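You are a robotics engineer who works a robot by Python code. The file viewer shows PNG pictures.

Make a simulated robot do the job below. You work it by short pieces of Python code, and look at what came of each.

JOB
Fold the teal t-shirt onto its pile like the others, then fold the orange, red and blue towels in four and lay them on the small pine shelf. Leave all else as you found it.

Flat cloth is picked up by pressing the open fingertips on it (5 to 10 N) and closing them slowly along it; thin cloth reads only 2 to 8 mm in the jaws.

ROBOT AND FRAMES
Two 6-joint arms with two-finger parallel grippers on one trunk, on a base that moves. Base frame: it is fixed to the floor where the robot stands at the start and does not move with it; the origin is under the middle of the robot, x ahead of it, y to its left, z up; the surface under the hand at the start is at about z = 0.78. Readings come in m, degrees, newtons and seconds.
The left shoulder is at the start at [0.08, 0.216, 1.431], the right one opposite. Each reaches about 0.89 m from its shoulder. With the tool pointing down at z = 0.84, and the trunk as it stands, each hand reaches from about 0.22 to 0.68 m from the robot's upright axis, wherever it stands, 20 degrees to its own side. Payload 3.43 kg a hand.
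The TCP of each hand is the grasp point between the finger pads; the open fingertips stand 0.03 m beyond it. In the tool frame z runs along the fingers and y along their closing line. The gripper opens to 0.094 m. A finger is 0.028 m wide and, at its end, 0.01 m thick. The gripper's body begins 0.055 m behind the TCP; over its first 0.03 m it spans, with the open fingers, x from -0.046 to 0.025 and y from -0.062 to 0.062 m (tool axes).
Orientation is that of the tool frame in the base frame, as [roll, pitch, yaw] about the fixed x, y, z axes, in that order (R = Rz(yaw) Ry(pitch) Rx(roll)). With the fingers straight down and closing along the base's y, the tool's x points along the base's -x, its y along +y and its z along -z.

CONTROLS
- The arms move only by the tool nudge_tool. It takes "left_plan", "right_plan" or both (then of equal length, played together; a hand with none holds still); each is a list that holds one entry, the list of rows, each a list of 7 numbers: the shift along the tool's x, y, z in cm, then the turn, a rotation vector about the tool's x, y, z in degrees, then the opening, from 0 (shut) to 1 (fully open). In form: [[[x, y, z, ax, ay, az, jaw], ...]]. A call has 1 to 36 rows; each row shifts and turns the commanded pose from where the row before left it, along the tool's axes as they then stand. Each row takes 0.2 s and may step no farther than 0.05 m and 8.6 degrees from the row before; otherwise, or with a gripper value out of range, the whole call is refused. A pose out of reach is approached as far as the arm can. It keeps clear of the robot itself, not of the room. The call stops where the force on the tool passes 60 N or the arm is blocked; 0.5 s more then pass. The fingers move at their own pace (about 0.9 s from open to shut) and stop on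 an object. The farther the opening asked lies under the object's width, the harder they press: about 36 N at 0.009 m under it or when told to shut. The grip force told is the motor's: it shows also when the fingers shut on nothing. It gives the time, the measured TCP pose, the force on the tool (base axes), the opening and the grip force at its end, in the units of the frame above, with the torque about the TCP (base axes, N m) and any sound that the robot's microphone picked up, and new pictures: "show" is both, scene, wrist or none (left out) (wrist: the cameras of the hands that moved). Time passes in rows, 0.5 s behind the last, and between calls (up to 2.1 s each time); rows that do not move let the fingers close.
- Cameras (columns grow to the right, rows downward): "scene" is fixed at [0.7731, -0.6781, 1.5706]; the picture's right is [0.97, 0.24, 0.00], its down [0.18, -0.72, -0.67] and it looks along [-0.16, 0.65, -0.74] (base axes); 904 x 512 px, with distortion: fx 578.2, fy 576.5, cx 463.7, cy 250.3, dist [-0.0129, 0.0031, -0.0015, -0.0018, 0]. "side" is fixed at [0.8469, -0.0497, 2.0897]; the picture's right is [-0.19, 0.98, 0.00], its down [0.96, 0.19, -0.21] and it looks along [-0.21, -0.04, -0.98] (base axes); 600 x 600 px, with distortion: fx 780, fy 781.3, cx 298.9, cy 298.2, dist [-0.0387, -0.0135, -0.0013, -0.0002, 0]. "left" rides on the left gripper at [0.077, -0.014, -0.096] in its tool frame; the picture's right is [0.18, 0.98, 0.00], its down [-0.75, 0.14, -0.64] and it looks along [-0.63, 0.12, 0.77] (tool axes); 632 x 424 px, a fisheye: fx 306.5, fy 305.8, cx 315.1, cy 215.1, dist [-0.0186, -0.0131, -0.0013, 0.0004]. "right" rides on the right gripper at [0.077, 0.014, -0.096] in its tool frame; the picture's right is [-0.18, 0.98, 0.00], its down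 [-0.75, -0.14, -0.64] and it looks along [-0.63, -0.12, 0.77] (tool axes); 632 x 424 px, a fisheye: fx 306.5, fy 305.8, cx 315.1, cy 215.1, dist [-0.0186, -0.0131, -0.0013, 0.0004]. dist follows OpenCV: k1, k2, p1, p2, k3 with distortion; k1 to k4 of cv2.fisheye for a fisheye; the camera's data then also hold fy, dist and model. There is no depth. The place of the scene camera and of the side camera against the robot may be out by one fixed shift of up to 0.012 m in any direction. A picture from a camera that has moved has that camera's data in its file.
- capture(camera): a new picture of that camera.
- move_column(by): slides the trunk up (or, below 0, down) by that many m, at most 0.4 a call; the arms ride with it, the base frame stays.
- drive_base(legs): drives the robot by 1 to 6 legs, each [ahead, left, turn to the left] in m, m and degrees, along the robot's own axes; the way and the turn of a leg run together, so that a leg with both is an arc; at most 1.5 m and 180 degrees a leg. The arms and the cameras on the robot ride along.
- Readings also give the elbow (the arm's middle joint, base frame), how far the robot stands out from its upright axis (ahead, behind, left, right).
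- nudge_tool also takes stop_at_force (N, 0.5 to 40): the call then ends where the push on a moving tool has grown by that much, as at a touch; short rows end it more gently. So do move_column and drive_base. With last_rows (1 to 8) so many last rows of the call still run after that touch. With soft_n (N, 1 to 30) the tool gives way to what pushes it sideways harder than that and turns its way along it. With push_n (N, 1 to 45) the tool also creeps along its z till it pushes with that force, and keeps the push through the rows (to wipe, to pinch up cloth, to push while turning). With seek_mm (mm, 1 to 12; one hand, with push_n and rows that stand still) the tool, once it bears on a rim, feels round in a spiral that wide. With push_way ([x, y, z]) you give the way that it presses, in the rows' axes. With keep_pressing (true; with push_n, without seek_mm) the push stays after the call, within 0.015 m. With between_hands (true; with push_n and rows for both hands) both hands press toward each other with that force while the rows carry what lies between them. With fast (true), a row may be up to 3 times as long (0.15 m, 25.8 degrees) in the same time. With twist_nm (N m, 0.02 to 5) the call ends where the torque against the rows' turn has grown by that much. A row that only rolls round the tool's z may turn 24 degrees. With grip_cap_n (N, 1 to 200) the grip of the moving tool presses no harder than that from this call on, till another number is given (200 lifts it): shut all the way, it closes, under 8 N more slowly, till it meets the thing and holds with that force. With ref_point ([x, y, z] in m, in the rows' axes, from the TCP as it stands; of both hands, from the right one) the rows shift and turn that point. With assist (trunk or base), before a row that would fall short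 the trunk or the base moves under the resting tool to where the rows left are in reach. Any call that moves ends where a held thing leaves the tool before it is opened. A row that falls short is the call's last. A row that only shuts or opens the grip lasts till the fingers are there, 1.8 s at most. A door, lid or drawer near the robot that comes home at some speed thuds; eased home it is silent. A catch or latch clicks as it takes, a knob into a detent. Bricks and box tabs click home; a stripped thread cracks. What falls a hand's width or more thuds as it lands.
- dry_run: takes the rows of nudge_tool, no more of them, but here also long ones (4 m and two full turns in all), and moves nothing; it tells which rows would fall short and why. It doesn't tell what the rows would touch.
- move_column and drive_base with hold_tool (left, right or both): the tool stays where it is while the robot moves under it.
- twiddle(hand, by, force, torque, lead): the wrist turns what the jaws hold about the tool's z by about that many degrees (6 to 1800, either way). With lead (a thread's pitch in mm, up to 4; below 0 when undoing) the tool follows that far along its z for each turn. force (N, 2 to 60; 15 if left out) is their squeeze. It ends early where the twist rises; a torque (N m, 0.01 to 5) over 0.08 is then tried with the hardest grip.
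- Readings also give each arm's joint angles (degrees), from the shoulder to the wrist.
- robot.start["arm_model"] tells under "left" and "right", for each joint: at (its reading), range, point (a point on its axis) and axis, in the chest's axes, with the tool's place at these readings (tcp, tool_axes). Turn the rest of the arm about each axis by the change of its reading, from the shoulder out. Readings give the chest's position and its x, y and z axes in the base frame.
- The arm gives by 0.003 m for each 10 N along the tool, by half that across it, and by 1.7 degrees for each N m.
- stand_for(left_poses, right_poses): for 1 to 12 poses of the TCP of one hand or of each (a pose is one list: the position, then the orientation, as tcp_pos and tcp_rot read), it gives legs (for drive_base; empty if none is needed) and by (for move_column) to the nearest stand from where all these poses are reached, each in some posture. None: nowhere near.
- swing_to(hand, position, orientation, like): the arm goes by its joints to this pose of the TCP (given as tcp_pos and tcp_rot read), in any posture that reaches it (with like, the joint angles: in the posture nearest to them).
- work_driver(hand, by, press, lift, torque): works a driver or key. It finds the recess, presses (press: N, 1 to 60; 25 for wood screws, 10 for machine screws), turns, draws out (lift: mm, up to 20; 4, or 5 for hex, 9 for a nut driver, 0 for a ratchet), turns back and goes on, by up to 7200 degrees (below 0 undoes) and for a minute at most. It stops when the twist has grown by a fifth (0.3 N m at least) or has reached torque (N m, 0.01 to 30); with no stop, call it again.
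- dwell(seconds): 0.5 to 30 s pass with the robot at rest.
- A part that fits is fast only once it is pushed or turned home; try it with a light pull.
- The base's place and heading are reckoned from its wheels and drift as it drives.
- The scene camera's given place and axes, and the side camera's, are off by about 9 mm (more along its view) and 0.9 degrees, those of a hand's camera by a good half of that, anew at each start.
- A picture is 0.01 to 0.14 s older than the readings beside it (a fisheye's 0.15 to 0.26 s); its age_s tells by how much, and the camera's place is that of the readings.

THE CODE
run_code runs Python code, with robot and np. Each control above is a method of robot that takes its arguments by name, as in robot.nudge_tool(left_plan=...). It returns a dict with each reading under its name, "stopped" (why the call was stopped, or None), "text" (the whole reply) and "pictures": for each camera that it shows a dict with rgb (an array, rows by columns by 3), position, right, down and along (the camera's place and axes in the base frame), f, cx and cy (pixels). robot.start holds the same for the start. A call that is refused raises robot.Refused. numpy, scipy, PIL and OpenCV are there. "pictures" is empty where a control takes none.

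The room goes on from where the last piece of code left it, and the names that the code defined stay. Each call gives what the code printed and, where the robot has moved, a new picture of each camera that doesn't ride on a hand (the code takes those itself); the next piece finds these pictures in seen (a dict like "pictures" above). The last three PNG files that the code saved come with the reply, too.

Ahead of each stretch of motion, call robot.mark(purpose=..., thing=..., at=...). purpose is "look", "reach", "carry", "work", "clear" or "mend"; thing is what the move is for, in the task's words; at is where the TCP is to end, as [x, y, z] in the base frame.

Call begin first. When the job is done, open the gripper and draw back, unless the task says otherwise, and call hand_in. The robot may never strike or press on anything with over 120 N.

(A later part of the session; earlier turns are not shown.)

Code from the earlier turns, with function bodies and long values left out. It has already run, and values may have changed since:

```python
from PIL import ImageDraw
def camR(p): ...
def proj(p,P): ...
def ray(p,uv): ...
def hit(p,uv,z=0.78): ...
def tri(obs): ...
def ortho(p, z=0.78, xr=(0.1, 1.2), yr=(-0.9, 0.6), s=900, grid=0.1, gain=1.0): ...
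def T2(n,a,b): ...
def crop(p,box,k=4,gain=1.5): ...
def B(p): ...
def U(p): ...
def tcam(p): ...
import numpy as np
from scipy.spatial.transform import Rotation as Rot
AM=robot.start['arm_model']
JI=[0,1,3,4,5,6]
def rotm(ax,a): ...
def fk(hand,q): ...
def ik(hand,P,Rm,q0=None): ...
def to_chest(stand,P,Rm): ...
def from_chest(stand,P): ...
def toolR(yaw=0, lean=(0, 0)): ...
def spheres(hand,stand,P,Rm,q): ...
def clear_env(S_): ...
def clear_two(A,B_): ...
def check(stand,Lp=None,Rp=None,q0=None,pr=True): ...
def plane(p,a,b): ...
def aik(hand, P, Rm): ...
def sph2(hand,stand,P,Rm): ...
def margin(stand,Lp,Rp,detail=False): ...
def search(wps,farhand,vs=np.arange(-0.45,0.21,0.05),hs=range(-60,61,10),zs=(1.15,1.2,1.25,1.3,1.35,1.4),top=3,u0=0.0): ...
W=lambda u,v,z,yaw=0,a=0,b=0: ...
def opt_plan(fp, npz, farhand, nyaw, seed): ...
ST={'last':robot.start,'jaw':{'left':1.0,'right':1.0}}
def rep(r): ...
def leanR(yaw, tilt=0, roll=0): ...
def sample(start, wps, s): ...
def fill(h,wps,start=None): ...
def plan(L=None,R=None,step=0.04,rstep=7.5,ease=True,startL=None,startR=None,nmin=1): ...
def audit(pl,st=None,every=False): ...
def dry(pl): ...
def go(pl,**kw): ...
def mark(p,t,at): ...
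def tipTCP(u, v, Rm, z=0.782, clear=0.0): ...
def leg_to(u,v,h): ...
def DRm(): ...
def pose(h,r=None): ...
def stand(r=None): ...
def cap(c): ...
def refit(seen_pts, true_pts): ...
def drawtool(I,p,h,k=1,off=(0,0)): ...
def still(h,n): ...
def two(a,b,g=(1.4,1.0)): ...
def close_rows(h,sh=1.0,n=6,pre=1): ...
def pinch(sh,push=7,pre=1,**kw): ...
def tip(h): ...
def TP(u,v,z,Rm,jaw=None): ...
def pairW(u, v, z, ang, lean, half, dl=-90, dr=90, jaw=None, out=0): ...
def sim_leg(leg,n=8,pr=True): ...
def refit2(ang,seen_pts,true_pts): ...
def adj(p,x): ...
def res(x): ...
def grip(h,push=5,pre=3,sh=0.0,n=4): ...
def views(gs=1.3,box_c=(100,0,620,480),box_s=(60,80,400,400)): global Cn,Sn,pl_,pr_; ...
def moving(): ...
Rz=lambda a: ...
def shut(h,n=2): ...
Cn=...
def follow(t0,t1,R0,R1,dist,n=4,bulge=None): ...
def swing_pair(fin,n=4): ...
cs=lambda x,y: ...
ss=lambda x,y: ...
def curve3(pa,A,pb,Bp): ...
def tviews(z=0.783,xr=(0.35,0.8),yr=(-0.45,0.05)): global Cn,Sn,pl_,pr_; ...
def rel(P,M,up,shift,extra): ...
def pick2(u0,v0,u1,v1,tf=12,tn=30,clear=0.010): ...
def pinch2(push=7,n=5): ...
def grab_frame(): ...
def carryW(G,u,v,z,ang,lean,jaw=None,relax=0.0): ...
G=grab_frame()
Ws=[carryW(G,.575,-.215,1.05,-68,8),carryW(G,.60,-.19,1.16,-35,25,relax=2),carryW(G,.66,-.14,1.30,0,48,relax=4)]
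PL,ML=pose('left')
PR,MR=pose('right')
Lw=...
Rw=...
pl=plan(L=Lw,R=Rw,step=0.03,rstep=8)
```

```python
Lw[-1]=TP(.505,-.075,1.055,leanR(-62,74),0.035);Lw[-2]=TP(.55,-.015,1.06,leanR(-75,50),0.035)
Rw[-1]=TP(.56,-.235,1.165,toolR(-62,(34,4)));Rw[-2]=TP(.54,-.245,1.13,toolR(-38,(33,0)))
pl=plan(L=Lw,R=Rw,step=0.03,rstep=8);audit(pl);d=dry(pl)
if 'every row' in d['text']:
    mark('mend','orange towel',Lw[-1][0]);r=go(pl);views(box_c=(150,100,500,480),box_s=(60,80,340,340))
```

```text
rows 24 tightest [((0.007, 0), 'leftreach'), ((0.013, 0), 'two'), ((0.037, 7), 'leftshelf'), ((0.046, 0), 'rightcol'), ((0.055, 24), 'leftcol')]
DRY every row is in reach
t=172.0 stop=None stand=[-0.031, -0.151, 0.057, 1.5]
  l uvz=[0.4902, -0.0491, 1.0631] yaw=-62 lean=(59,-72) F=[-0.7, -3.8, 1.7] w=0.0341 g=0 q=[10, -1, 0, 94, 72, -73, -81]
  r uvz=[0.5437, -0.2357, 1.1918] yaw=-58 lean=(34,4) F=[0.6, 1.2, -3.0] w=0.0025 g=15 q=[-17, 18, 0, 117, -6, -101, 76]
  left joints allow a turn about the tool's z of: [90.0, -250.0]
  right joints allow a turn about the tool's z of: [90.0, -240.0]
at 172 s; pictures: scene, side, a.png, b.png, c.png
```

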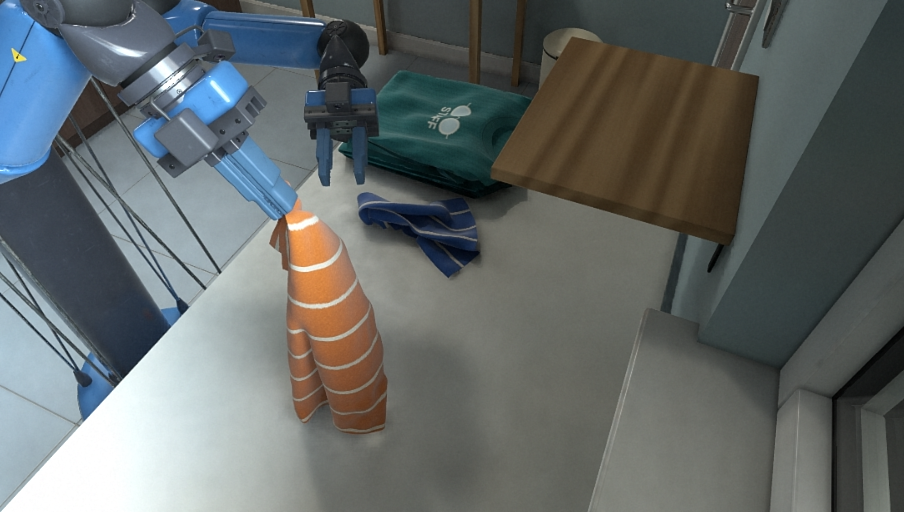

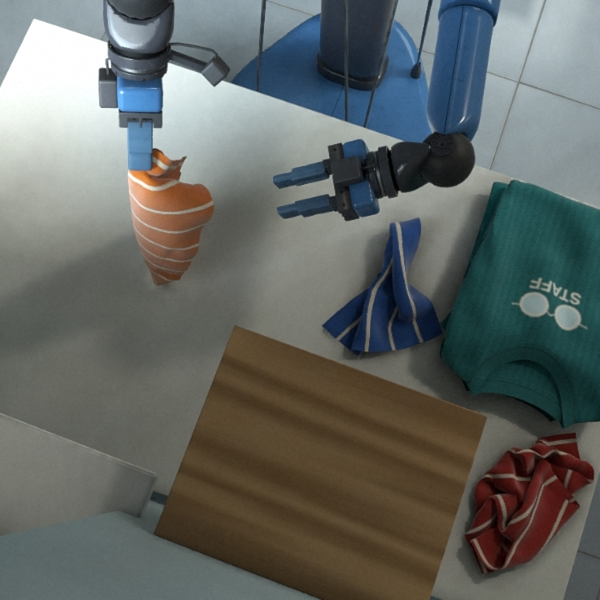

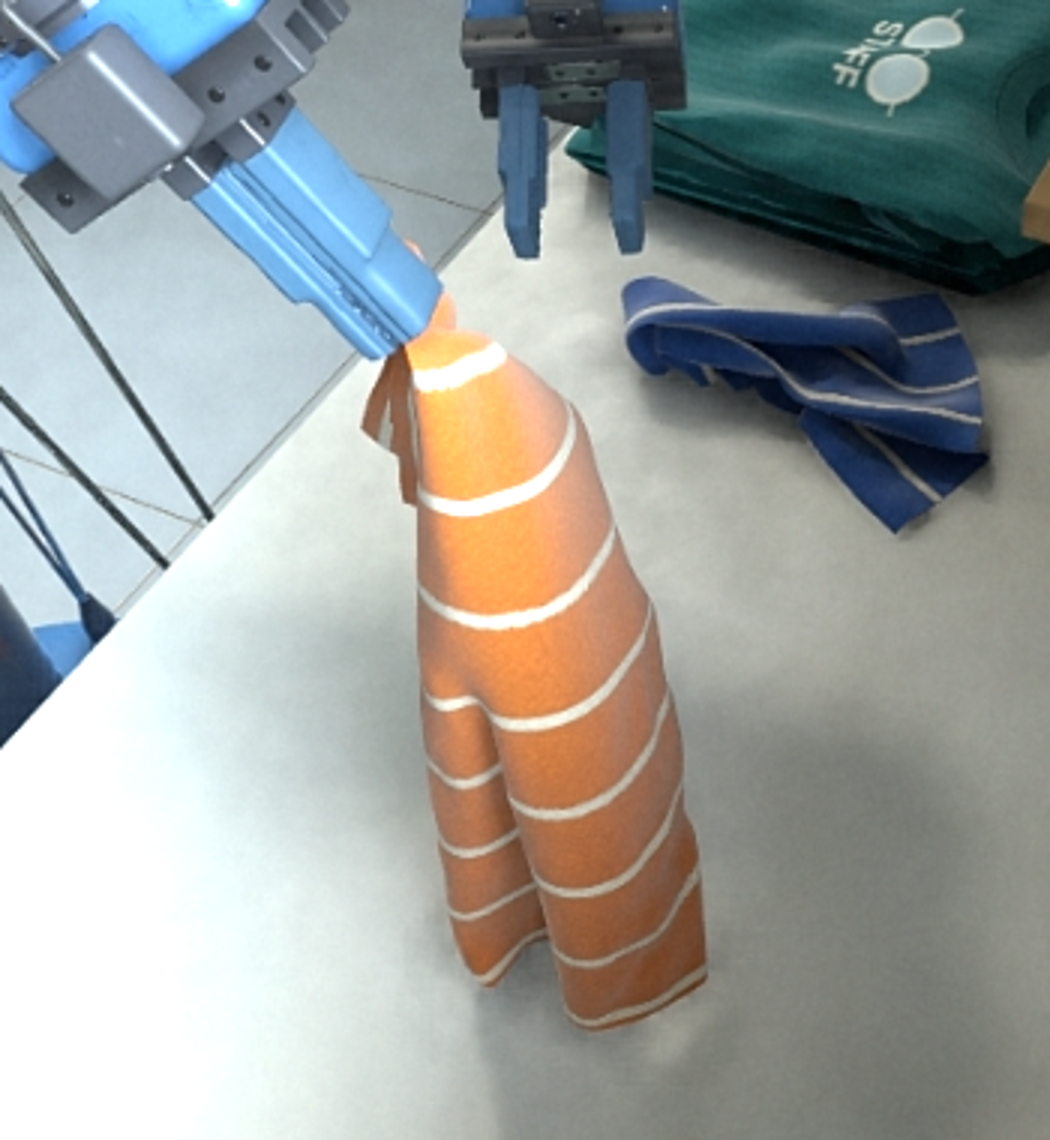

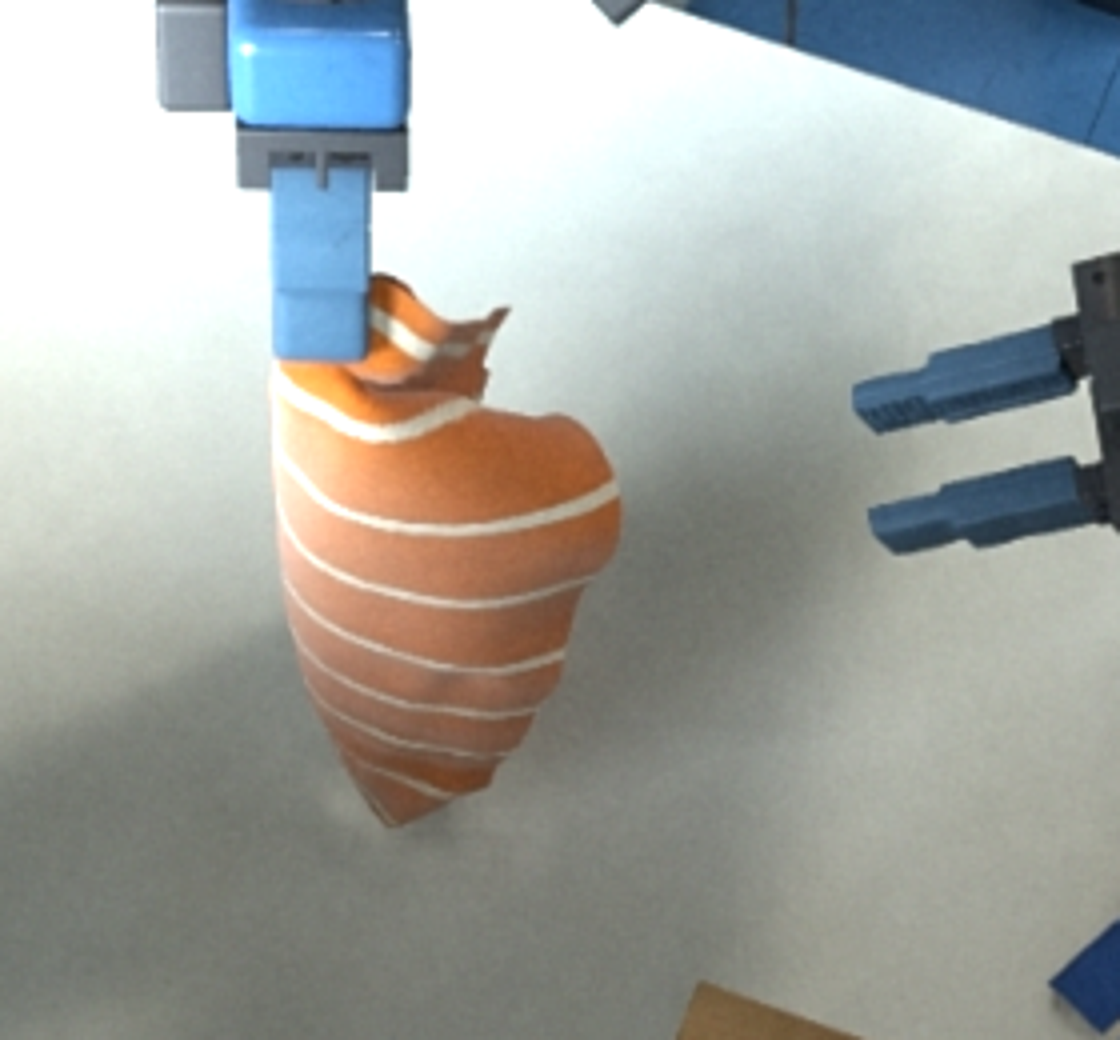

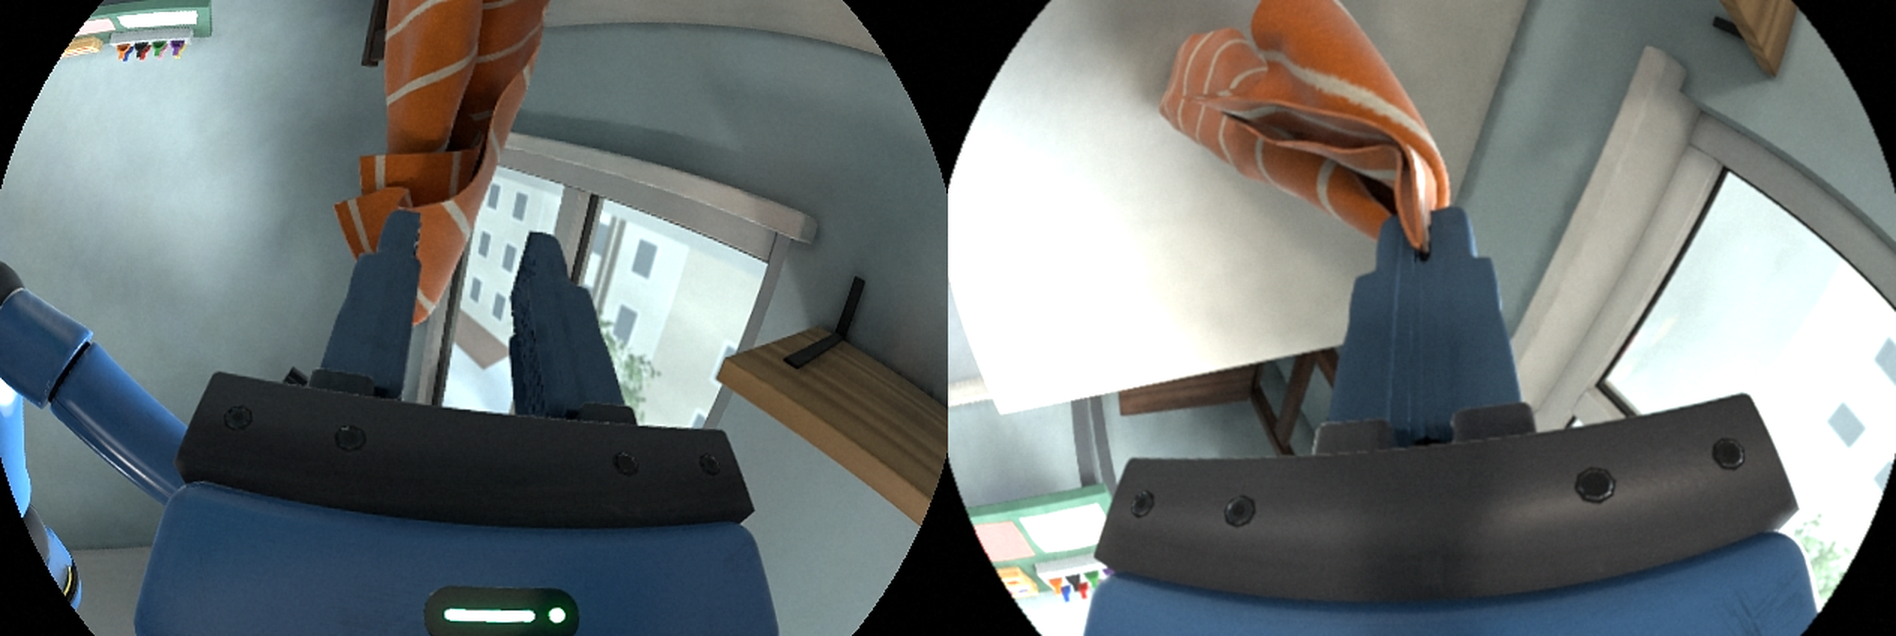

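```python
rep(ST['last'])
Cn,Sn,pl_,pr_=cap('scene'),cap('side'),cap('left'),cap('right')
crop(Cn,(130,100,480,480),3,1.3).save('a.png');crop(Sn,(60,60,320,300),4,1.3).save('b.png');two(pl_,pr_,(1.2,1.2)).save('c.png')
```

```text
t=172.0 stop=None stand=[-0.031, -0.151, 0.057, 1.5]
  l uvz=[0.4902, -0.0491, 1.0631] yaw=-62 lean=(59,-72) F=[-0.7, -3.8, 1.7] w=0.0341 g=0 q=[10, -1, 0, 94, 72, -73, -81]
  r uvz=[0.5437, -0.2357, 1.1918] yaw=-58 lean=(34,4) F=[0.6, 1.2, -3.0] w=0.0025 g=15 q=[-17, 18, 0, 117, -6, -101, 76]
  left joints allow a turn about the tool's z of: [90.0, -250.0]
  right joints allow a turn about the tool's z of: [90.0, -240.0]
at 175 s; pictures: a.png, b.png, c.png
```

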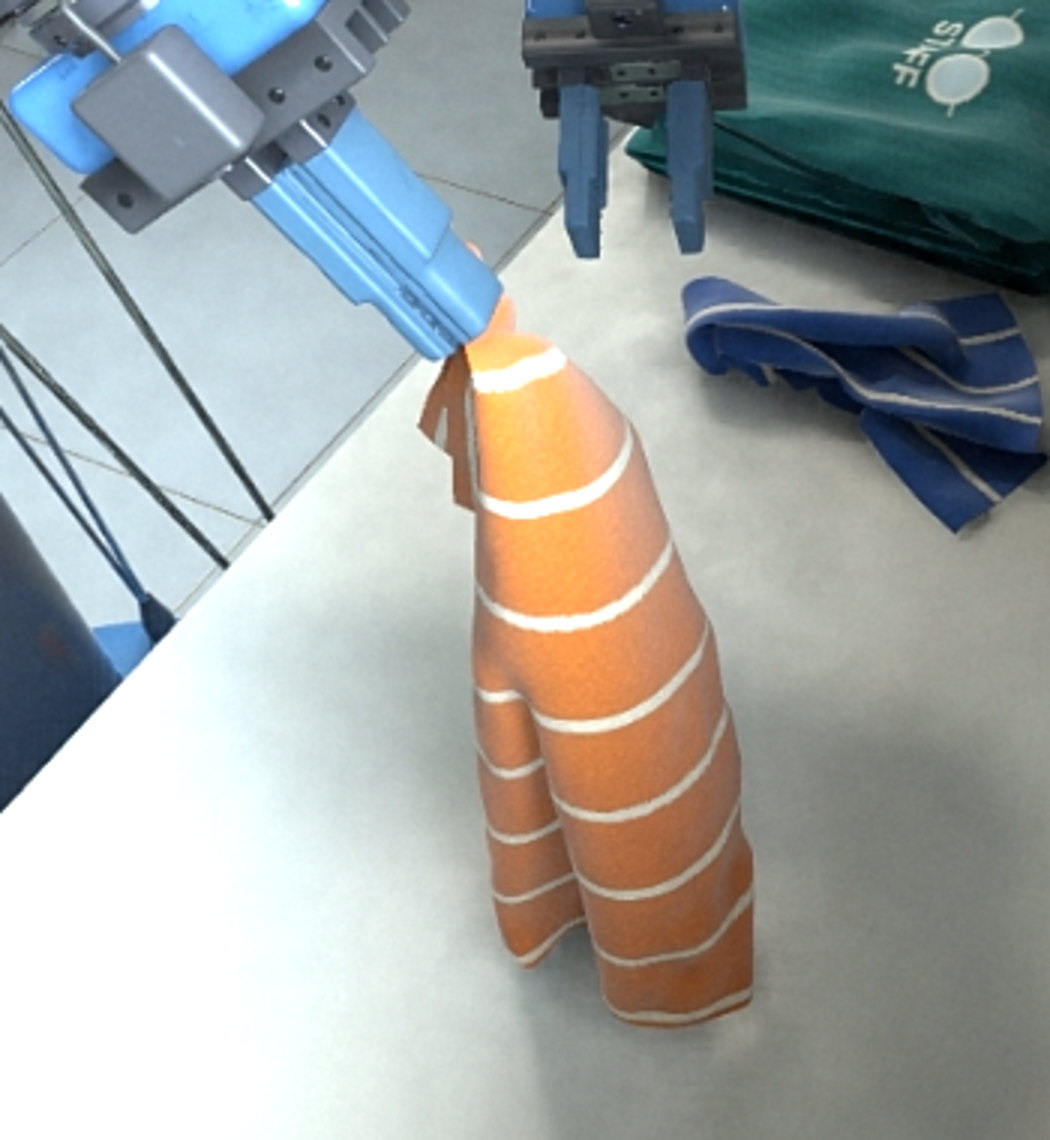

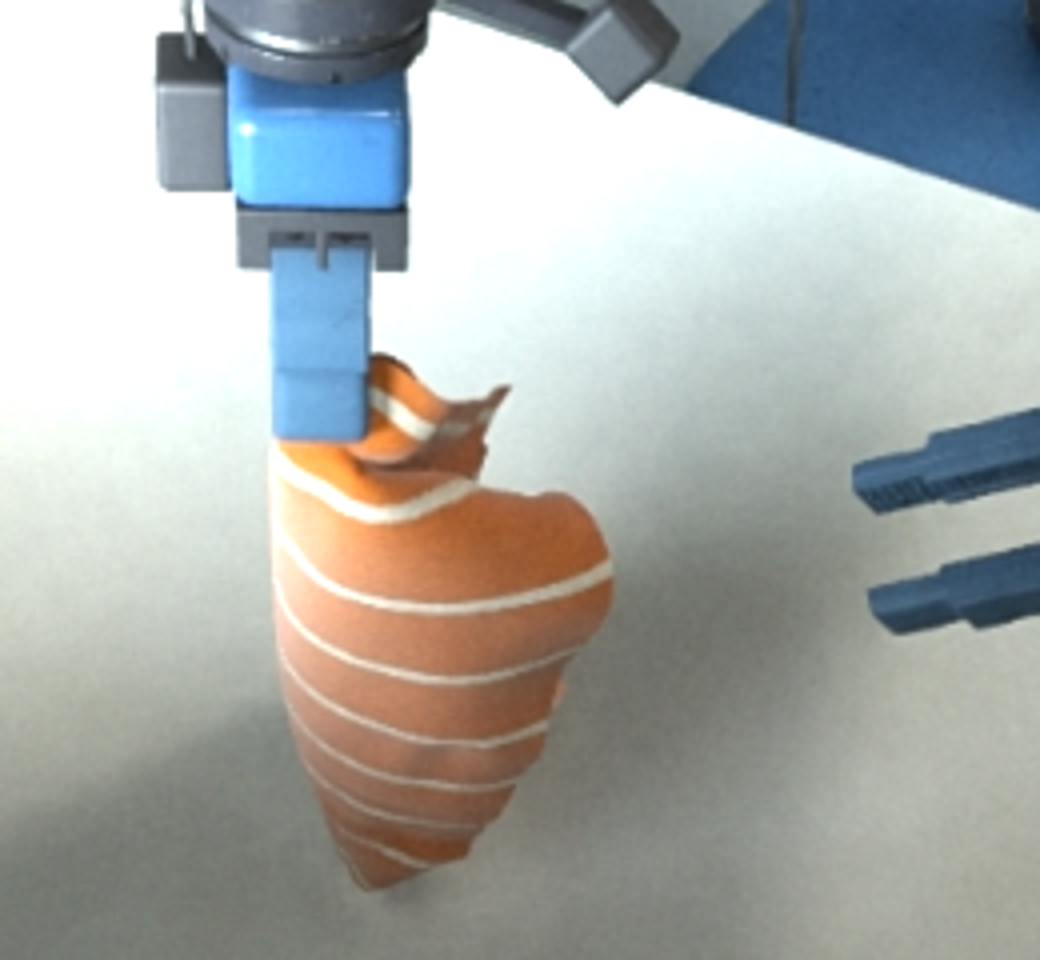

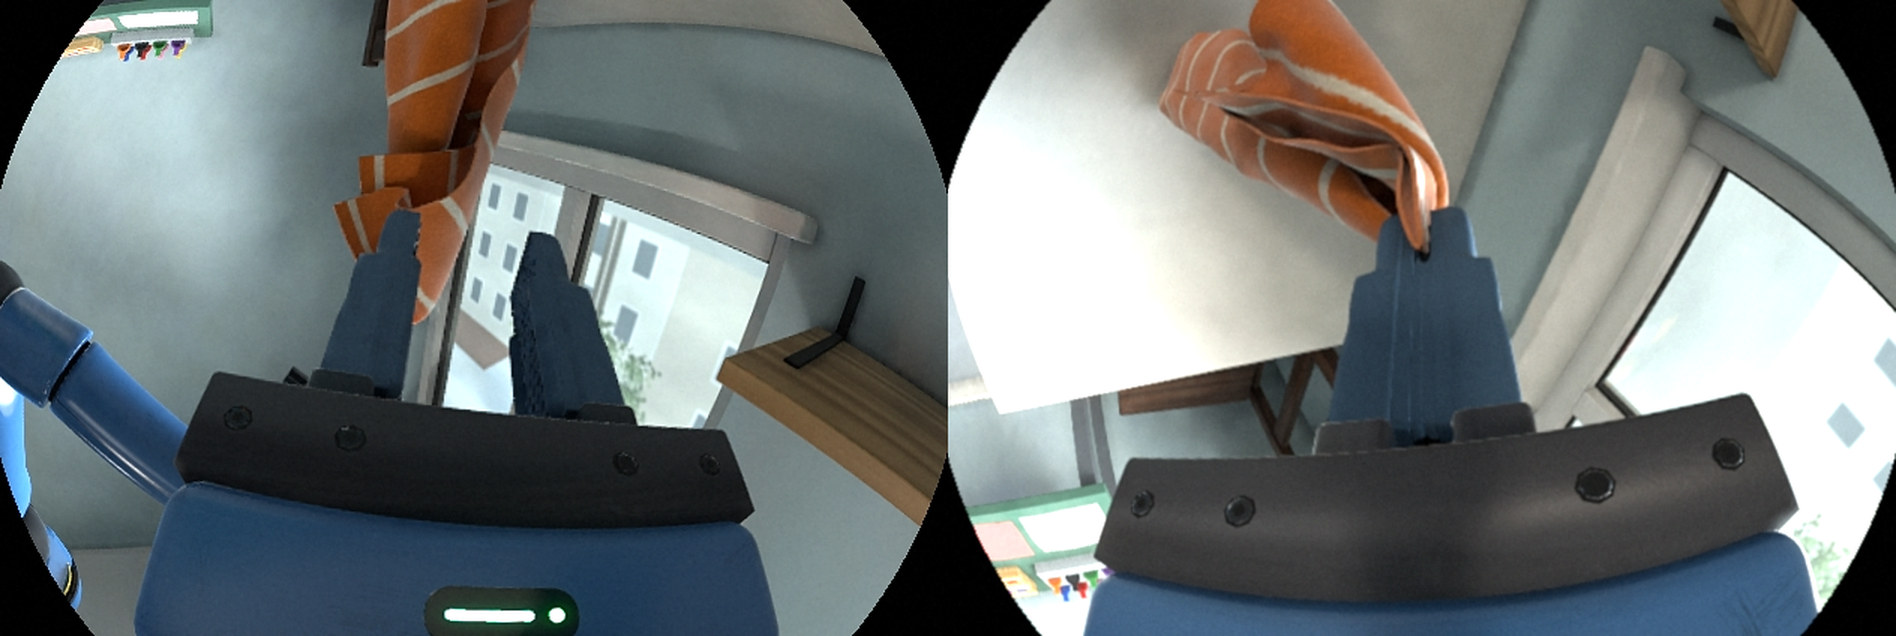

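```python
crop(pl_,(200,40,380,240),6,1.8).save('a.png');crop(pr_,(120,0,360,200),5,1.2).save('b.png');crop(Cn,(250,190,350,300),9,1.5).save('c.png')
print(tri([(Cn,(270,242)),(Sn,(187.3,156.5)),(pl_,(223,137))]))
print(tri([(Cn,(282,267)),(pl_,(240,105))]))
```

```text
(array([ 0.49580483, -0.21120268,  1.0686733 ]), [0.0017447385735753103, 0.0009843187655754438, 0.0011166982729764459])
(array([ 0.50922213, -0.21794819,  1.03952459]), [0.0009753311952833582, 0.0009795670709818538])
at 175 s; pictures: a.png, b.png, c.png
```

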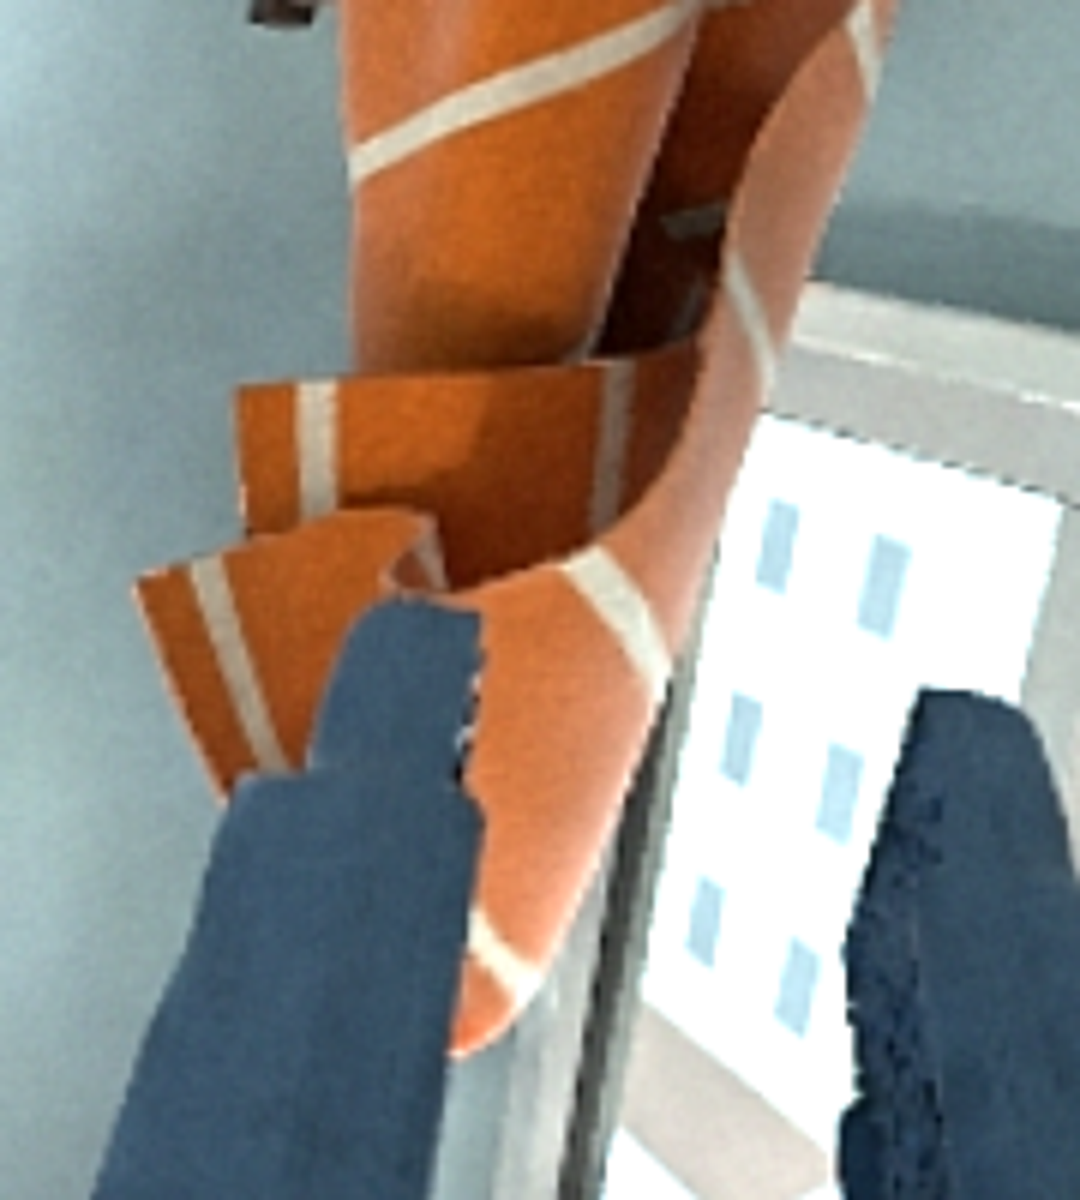

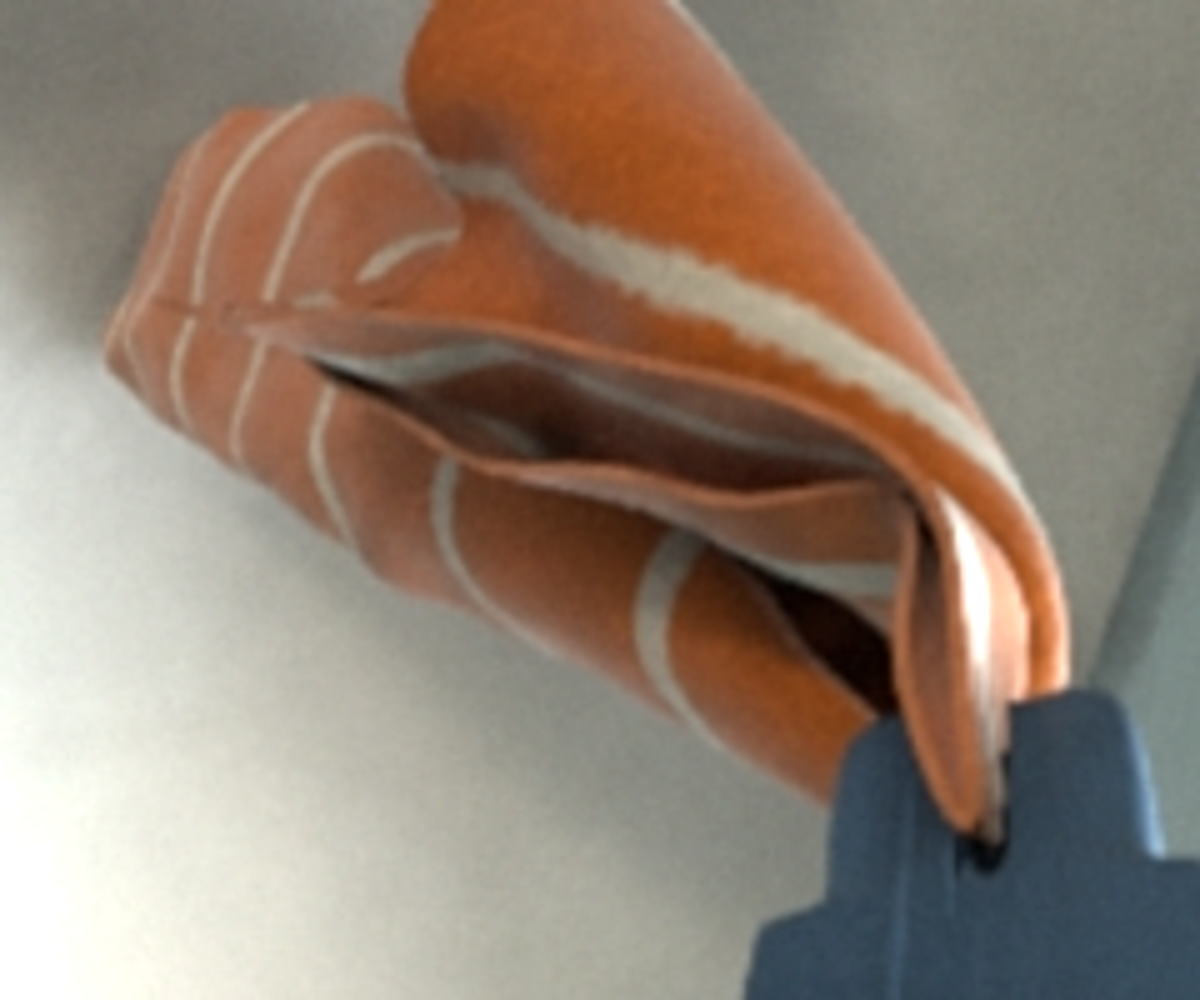

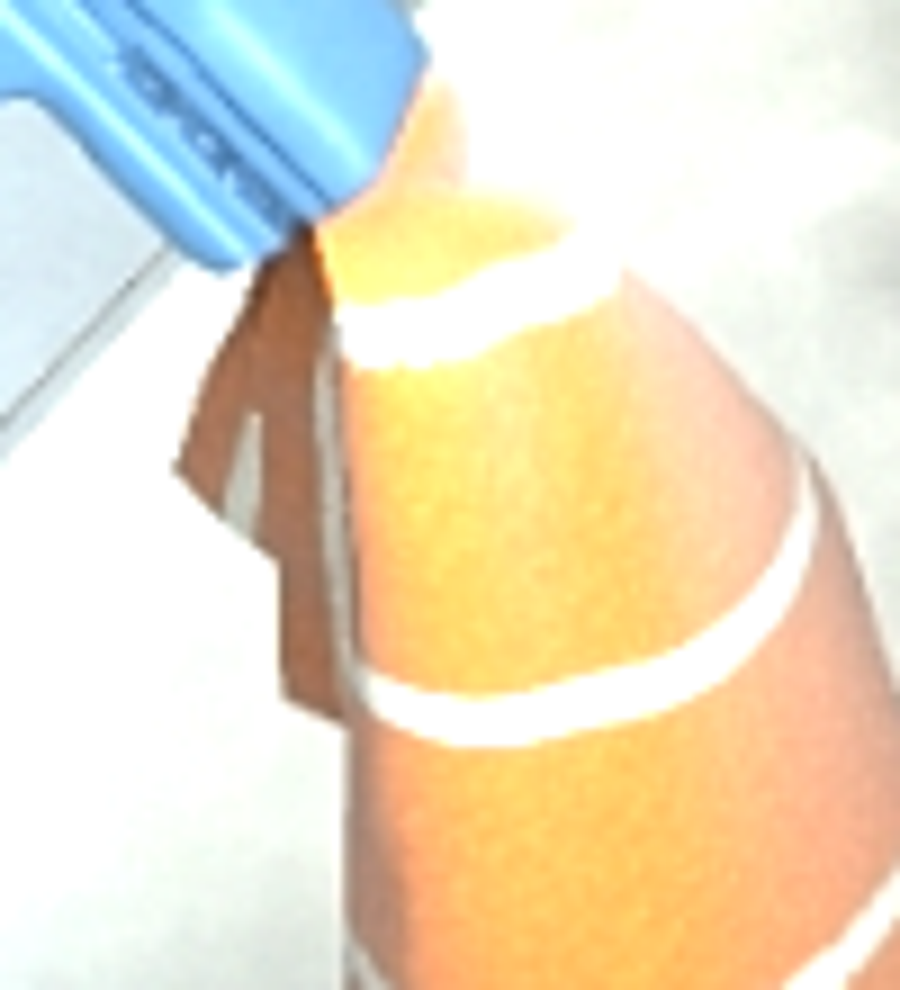

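```python
A_=np.array([0.4958,-0.2112,1.0687]);B_=np.array([0.5092,-0.2179,1.0395])
print(pl_['position'],pr_['position'])
def epi(I,pa,uv,pb,box,k,col,zr=(0.18,0.34)):
    D=ImageDraw.Draw(I);d=ray(pa,uv);d=d/np.linalg.norm(d)
    for t in np.arange(zr[0],zr[1],0.01):
        X=pa['position']+t*d;u,v=(proj(pb,X)-box[:2]+.5)*k;D.ellipse([u-2,v-2,u+2,v+2],fill=col)
        if abs(t*100%2)<0.01 or abs(t*100%2-2)<0.01: D.text((u+3,v),'%.0f'%(t*100),fill=col)
pts={'A':(222.5,136.7),'As1':(234.2,133.7),'Abend':(271,126),'B':(239.2,104.7),'Bs1':(252.7,103.7),'Bs2':(303.3,100)}
cols=[(255,0,0),(0,150,0),(0,0,255),(255,0,255),(0,200,200),(0,0,0)]
for nm,pb,box,k in (('a.png',pr_,np.array((130,20,330,170)),7),('b.png',Sn,np.array((130,130,230,210)),13)):
    I=crop(pb,tuple(box),k,1.2)
    for (n,uv),c in zip(pts.items(),cols): epi(I,pl_,uv,pb,box,k,c,(0.20,0.32))
    I.save(nm)
for n,uv in pts.items():
    d=ray(pl_,uv);d/=np.linalg.norm(d);print(n,d.round(3),[(pl_['position']+t*d).round(3).tolist() for t in(0.24,0.26,0.28)])
print(np.linalg.norm(A_-pl_['position']),np.linalg.norm(B_-pl_['position']))
```

```text
[0.42436171 0.04437347 1.0155    ] [ 0.46681715 -0.16712108  1.2623    ]
A [ 0.263 -0.945  0.192] [[0.488, -0.183, 1.061], [0.493, -0.201, 1.065], [0.498, -0.22, 1.069]]
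As1 [ 0.299 -0.937  0.179] [[0.496, -0.181, 1.059], [0.502, -0.199, 1.062], [0.508, -0.218, 1.066]]
Abend [ 0.409 -0.902  0.142] [[0.522, -0.172, 1.05], [0.531, -0.19, 1.052], [0.539, -0.208, 1.055]]
B [ 0.307 -0.948  0.085] [[0.498, -0.183, 1.036], [0.504, -0.202, 1.038], [0.51, -0.221, 1.039]]
Bs1 [ 0.348 -0.934  0.077] [[0.508, -0.18, 1.034], [0.515, -0.199, 1.036], [0.522, -0.217, 1.037]]
Bs2 [ 0.492 -0.869  0.043] [[0.542, -0.164, 1.026], [0.552, -0.182, 1.027], [0.562, -0.199, 1.028]]
0.2706500879501644 0.2766964236225843
at 175 s; pictures: a.png, b.png
```

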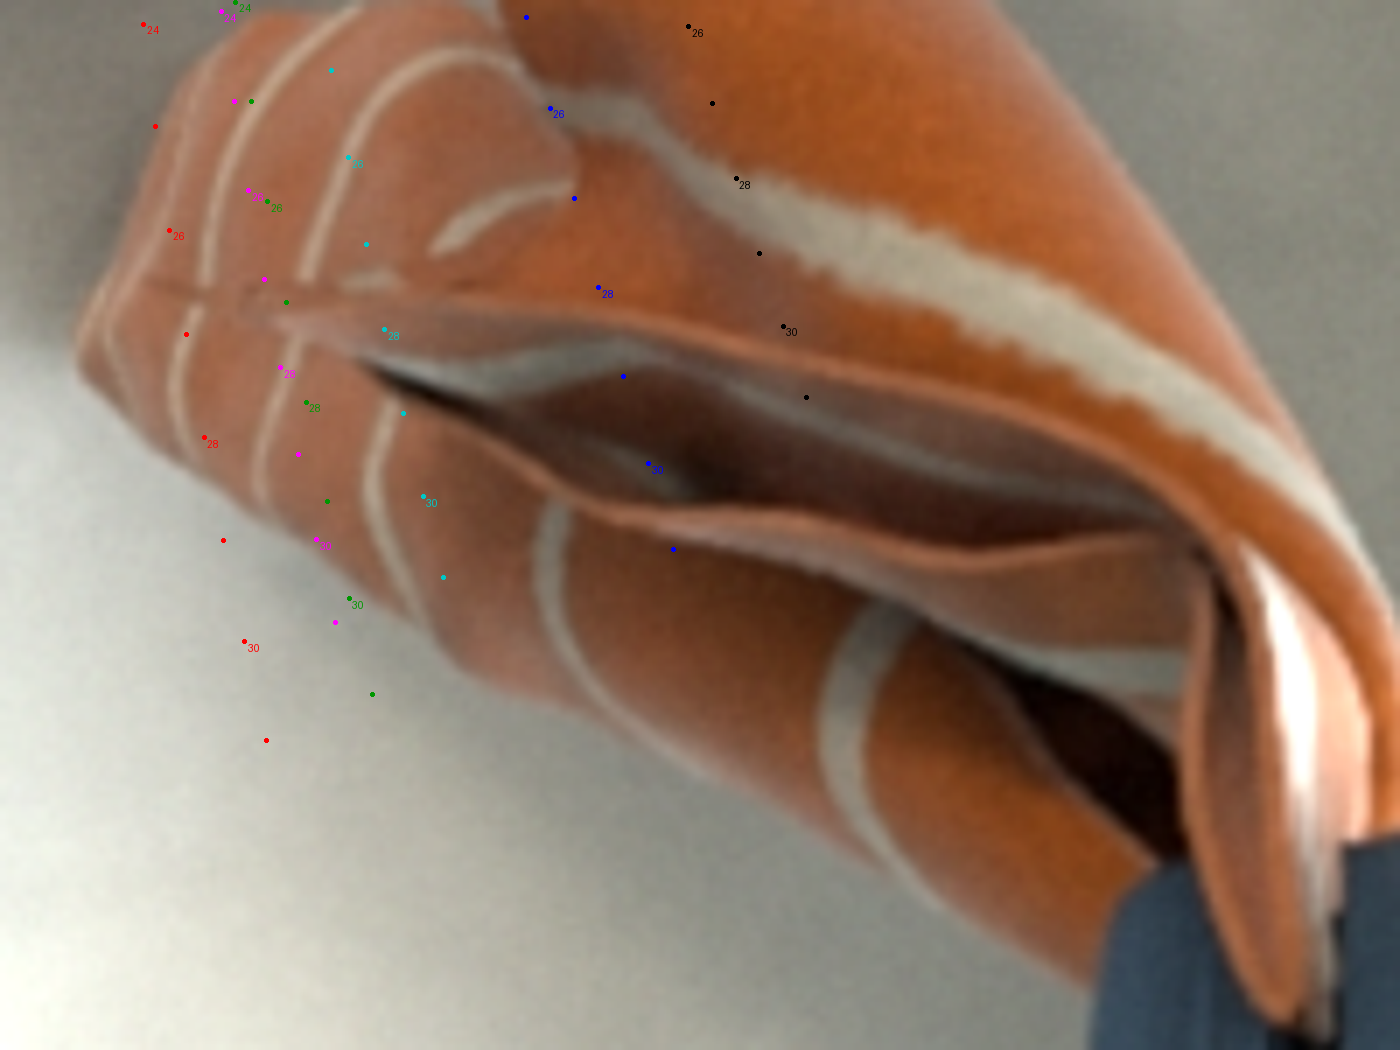

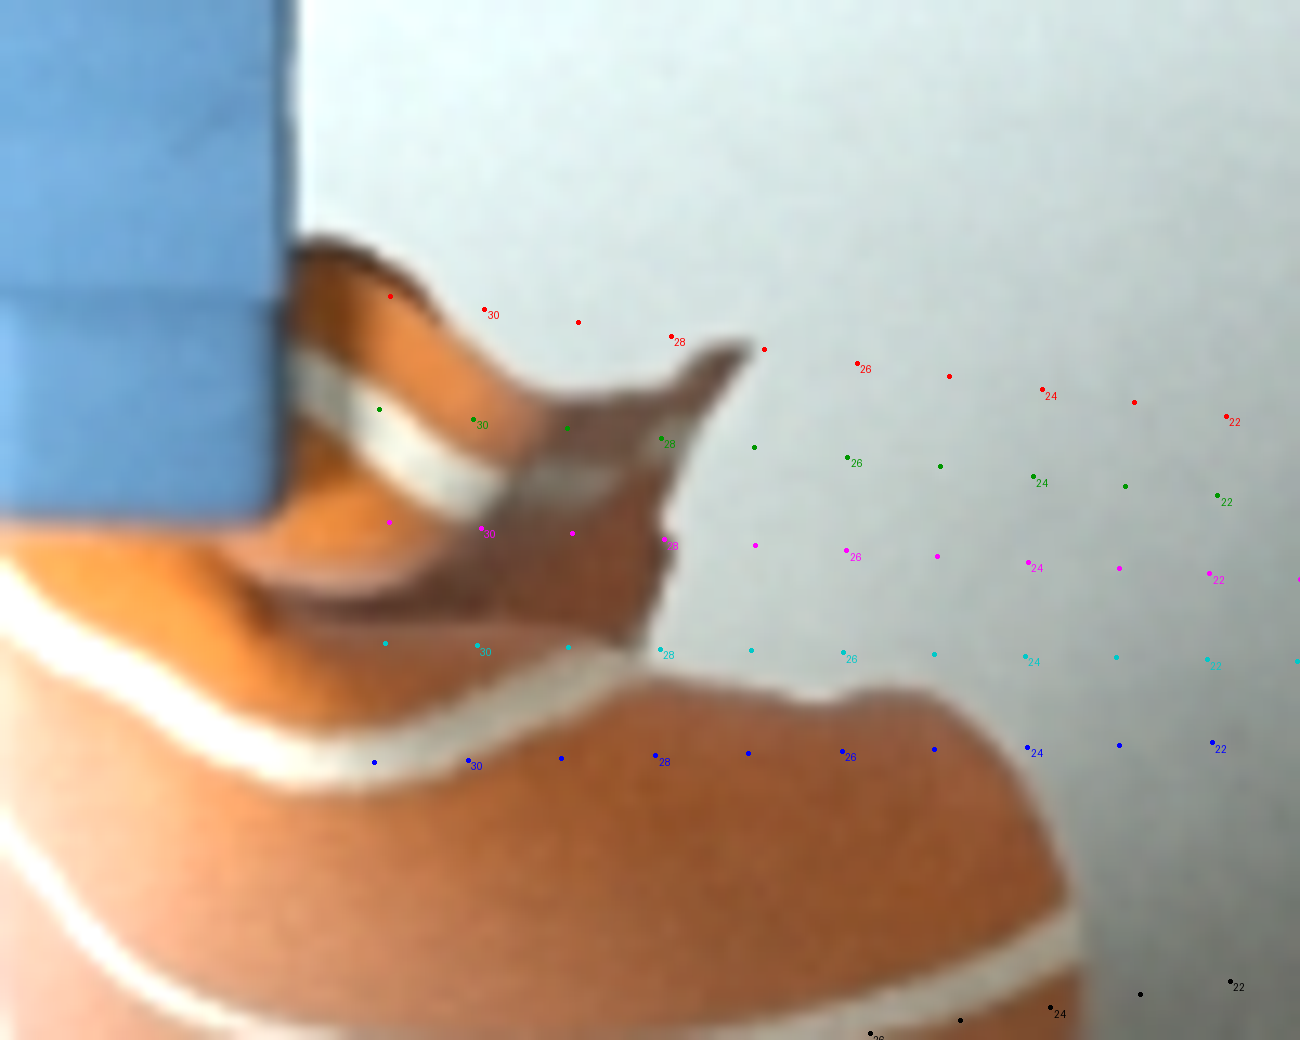

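```python
Mg=leanR(-10,90)
pl=plan(L=[TP(0.468,-0.135,1.046,leanR(-38,82),0.032),TP(0.474,-0.206,1.037,leanR(-13,89),0.03),TP(0.533,-0.221,1.037,Mg,0.03)],step=0.032)
audit(pl);d=dry(pl)
if 'every row' in d['text']:
    mark('mend','orange towel',pl['left']['P'][-1]);go(pl)
    Cn,Sn,pl_,pr_=cap('scene'),cap('side'),cap('left'),cap('right')
    crop(Cn,(200,160,380,340),6,1.2).save('a.png');crop(Sn,(110,90,270,230),7,1.2).save('b.png');two(pl_,pr_,(1.5,1.2)).save('c.png')
```

```text
rows 11 tightest [((0.026, 8), 'leftcol'), ((0.057, 0), 'rightj6'), ((0.061, 0), 'rightcol')]
DRY left hand would fall short: row 6, 7, 8, 9, 10 (row 6: the arm can't take that pose from this posture; short by 0.016 m and 4.0 degrees; another posture of the arm reaches the last pose; with assist the robot looks for a place from which the rows are in reach)
at 176 s; pictures: scene, side
```

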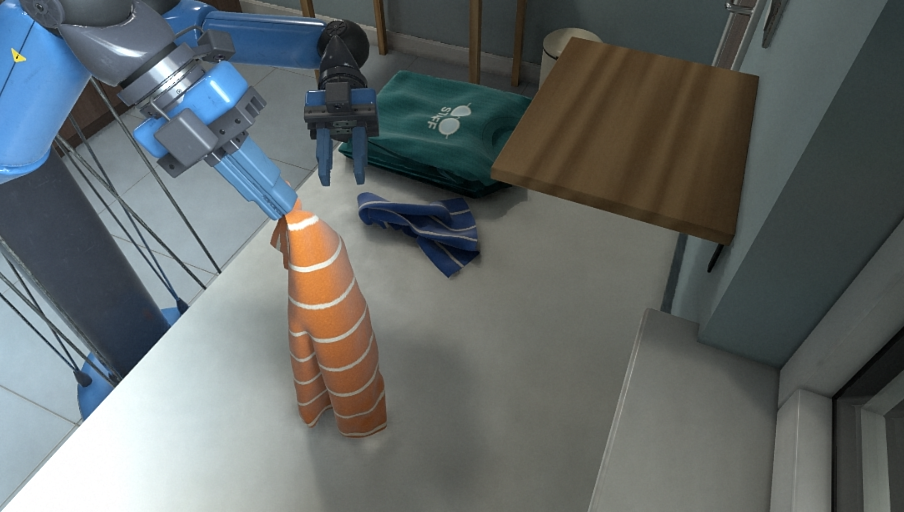

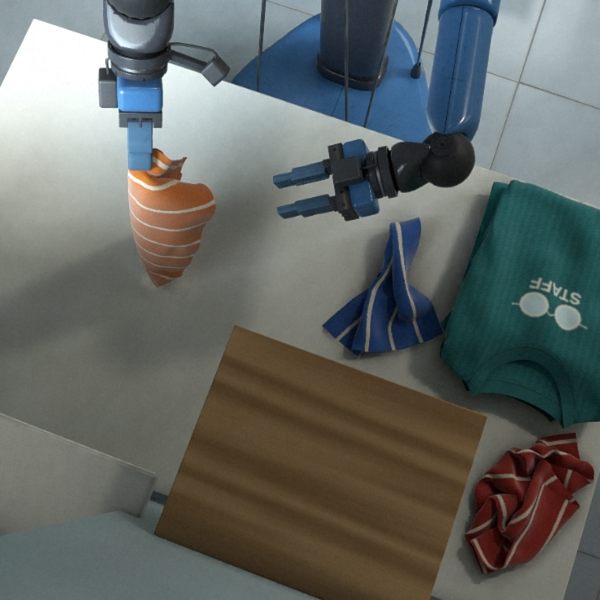

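```python
print([AM['left']['range'][j] for j in JI]);print([AM['right']['range'][j] for j in JI])
def qs(pl,st=None,pr=True):
    st=st or stand();out={}
    for h in pl:
        q=np.array(ST['last'][h+'_joint angles'])[JI];Q=[]
        for P,M in zip(pl[h]['P'],pl[h]['M']):
            p,R=to_chest(st,P,M);q,e=ik(h,p,R,q);Q.append(np.r_[q,e])
        out[h]=np.array(Q)
        if pr: print(h);print(out[h].round(0).astype(int))
    return out
qs(pl)
for yaw,tilt in ((-25,88),(-30,85),(-35,85),(-30,78)):
    Mg=leanR(yaw,tilt);T=np.array([0.531,-0.222,1.037]);pre=T-0.055*Mg[:,2]
    p2=plan(L=[TP(0.478,-0.135,1.047,leanR((yaw-62)/2,(tilt+74)/2),0.034),TP(*pre,Mg,0.034),TP(*T,Mg,0.034)],step=0.032);print(yaw,tilt);dry(p2)
```

```text
[[-107.0, 107.0], [-66.0, 124.0], [2.0, 147.0], [-164.0, 164.0], [-115.0, 115.0], [-172.0, 172.0]]
[[-107.0, 107.0], [-66.0, 124.0], [2.0, 147.0], [-164.0, 164.0], [-115.0, 115.0], [-172.0, 172.0]]
left
[[ 10  -1  94  72 -73 -81   0]
 [  8  -4  97  73 -67 -81   0]
 [  3 -10 101  74 -55 -81   0]
 [ -4 -15 102  77 -42 -82   0]
 [-13 -17 102  81 -26 -84   0]
 [-23 -17 100  91  -9 -92   0]
 [-34 -15  96  66   9 -66   0]
 [-43 -11  91  75  24 -73   0]
 [-48  -7  86  77  37 -73   0]
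 [-47  -2  81  76  37 -72   0]
 [-45   1  78  74  36 -70   0]
 [-44   2  76  73  36 -69   0]]
-25 88
DRY left hand would fall short: row 6 (row 6: the arm can't take that pose from this posture; short by 0.02 m and 7.0 degrees; another posture of the arm reaches the last pose; with assist the robot looks for a place from which the rows are in reach)
-30 85
DRY left hand would fall short: row 6 (row 6: the arm can't take that pose from this posture; short by 0.022 m and 1.0 degrees; another posture of the arm reaches the last pose; with assist the robot looks for a place from which the rows are in reach)
-35 85
DRY every row is in reach
-30 78
DRY every row is in reach
at 176 s; pictures: scene, side
```

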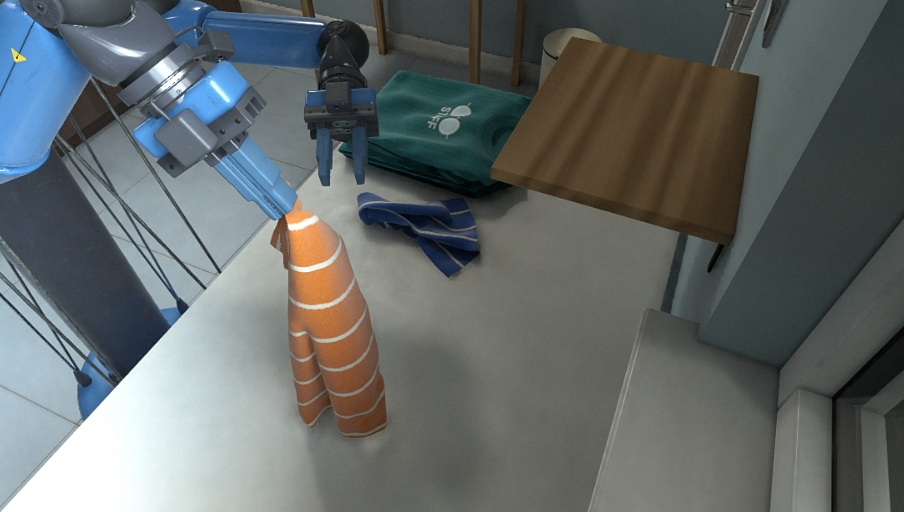

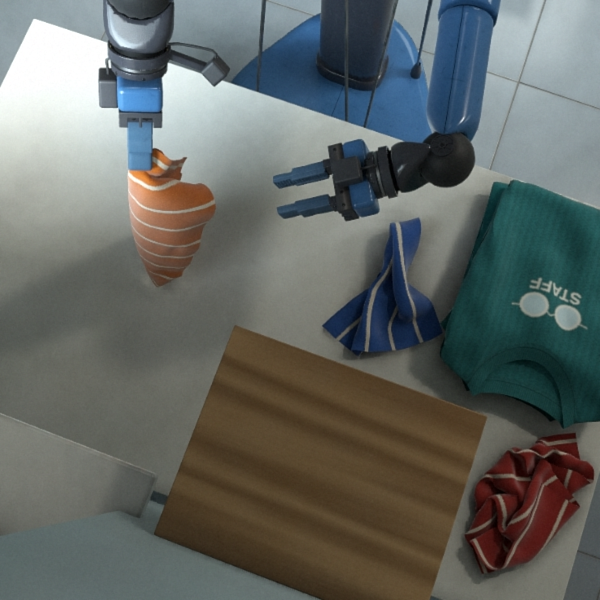

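```python
Mg=leanR(-36,80);T=np.array([0.529,-0.227,1.036]);pre=T-0.055*Mg[:,2]
pl=plan(L=[TP(0.482,-0.135,1.05,leanR(-49,77),0.036),TP(*pre,Mg,0.036),TP(*T,Mg,0.036)],step=0.03)
qs(pl);audit(pl);d=dry(pl)
if 'every row' in d['text']:
    mark('mend','orange towel',pl['left']['P'][-1]);go(pl)
    Cn,Sn,pl_,pr_=cap('scene'),cap('side'),cap('left'),cap('right')
    crop(Cn,(200,160,380,340),6,1.2).save('a.png');crop(Sn,(110,90,270,230),7,1.2).save('b.png');two(pl_,pr_,(1.5,1.2)).save('c.png')
```

```text
left
[[ 10  -1  94  72 -73 -81   0]
 [  7  -4  97  72 -68 -80   0]
 [  1  -8 100  72 -57 -78   0]
 [ -7 -11 102  71 -43 -76   0]
 [-16 -12 101  68 -29 -71   0]
 [-26 -12  99  55 -14 -56   0]
 [-29  -8  95  46 -10 -47   0]
 [-28  -5  91  50 -10 -51   0]
 [-28  -3  89  53 -10 -54   0]]
rows 8 tightest [((0.04, 2), 'leftcol'), ((0.057, 0), 'rightj6'), ((0.061, 0), 'rightcol')]
DRY every row is in reach
t=177.7 stop=None stand=[-0.031, -0.151, 0.057, 1.5]
  l uvz=[0.5047, -0.2097, 1.0421] yaw=-36 lean=(78,-73) F=[-1.0, -3.5, 0.6] w=0.0341 g=0 q=[-28, -3, 0, 89, 51, -10, -52]
  r uvz=[0.5435, -0.2356, 1.1914] yaw=-58 lean=(34,4) F=[0.7, 1.5, -2.9] w=0.0025 g=16 q=[-17, 18, 0, 117, -6, -101, 76]
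  left joints allow a turn about the tool's z of: [120.0, -230.0]
at 178 s; pictures: scene, side, a.png, b.png, c.png
```

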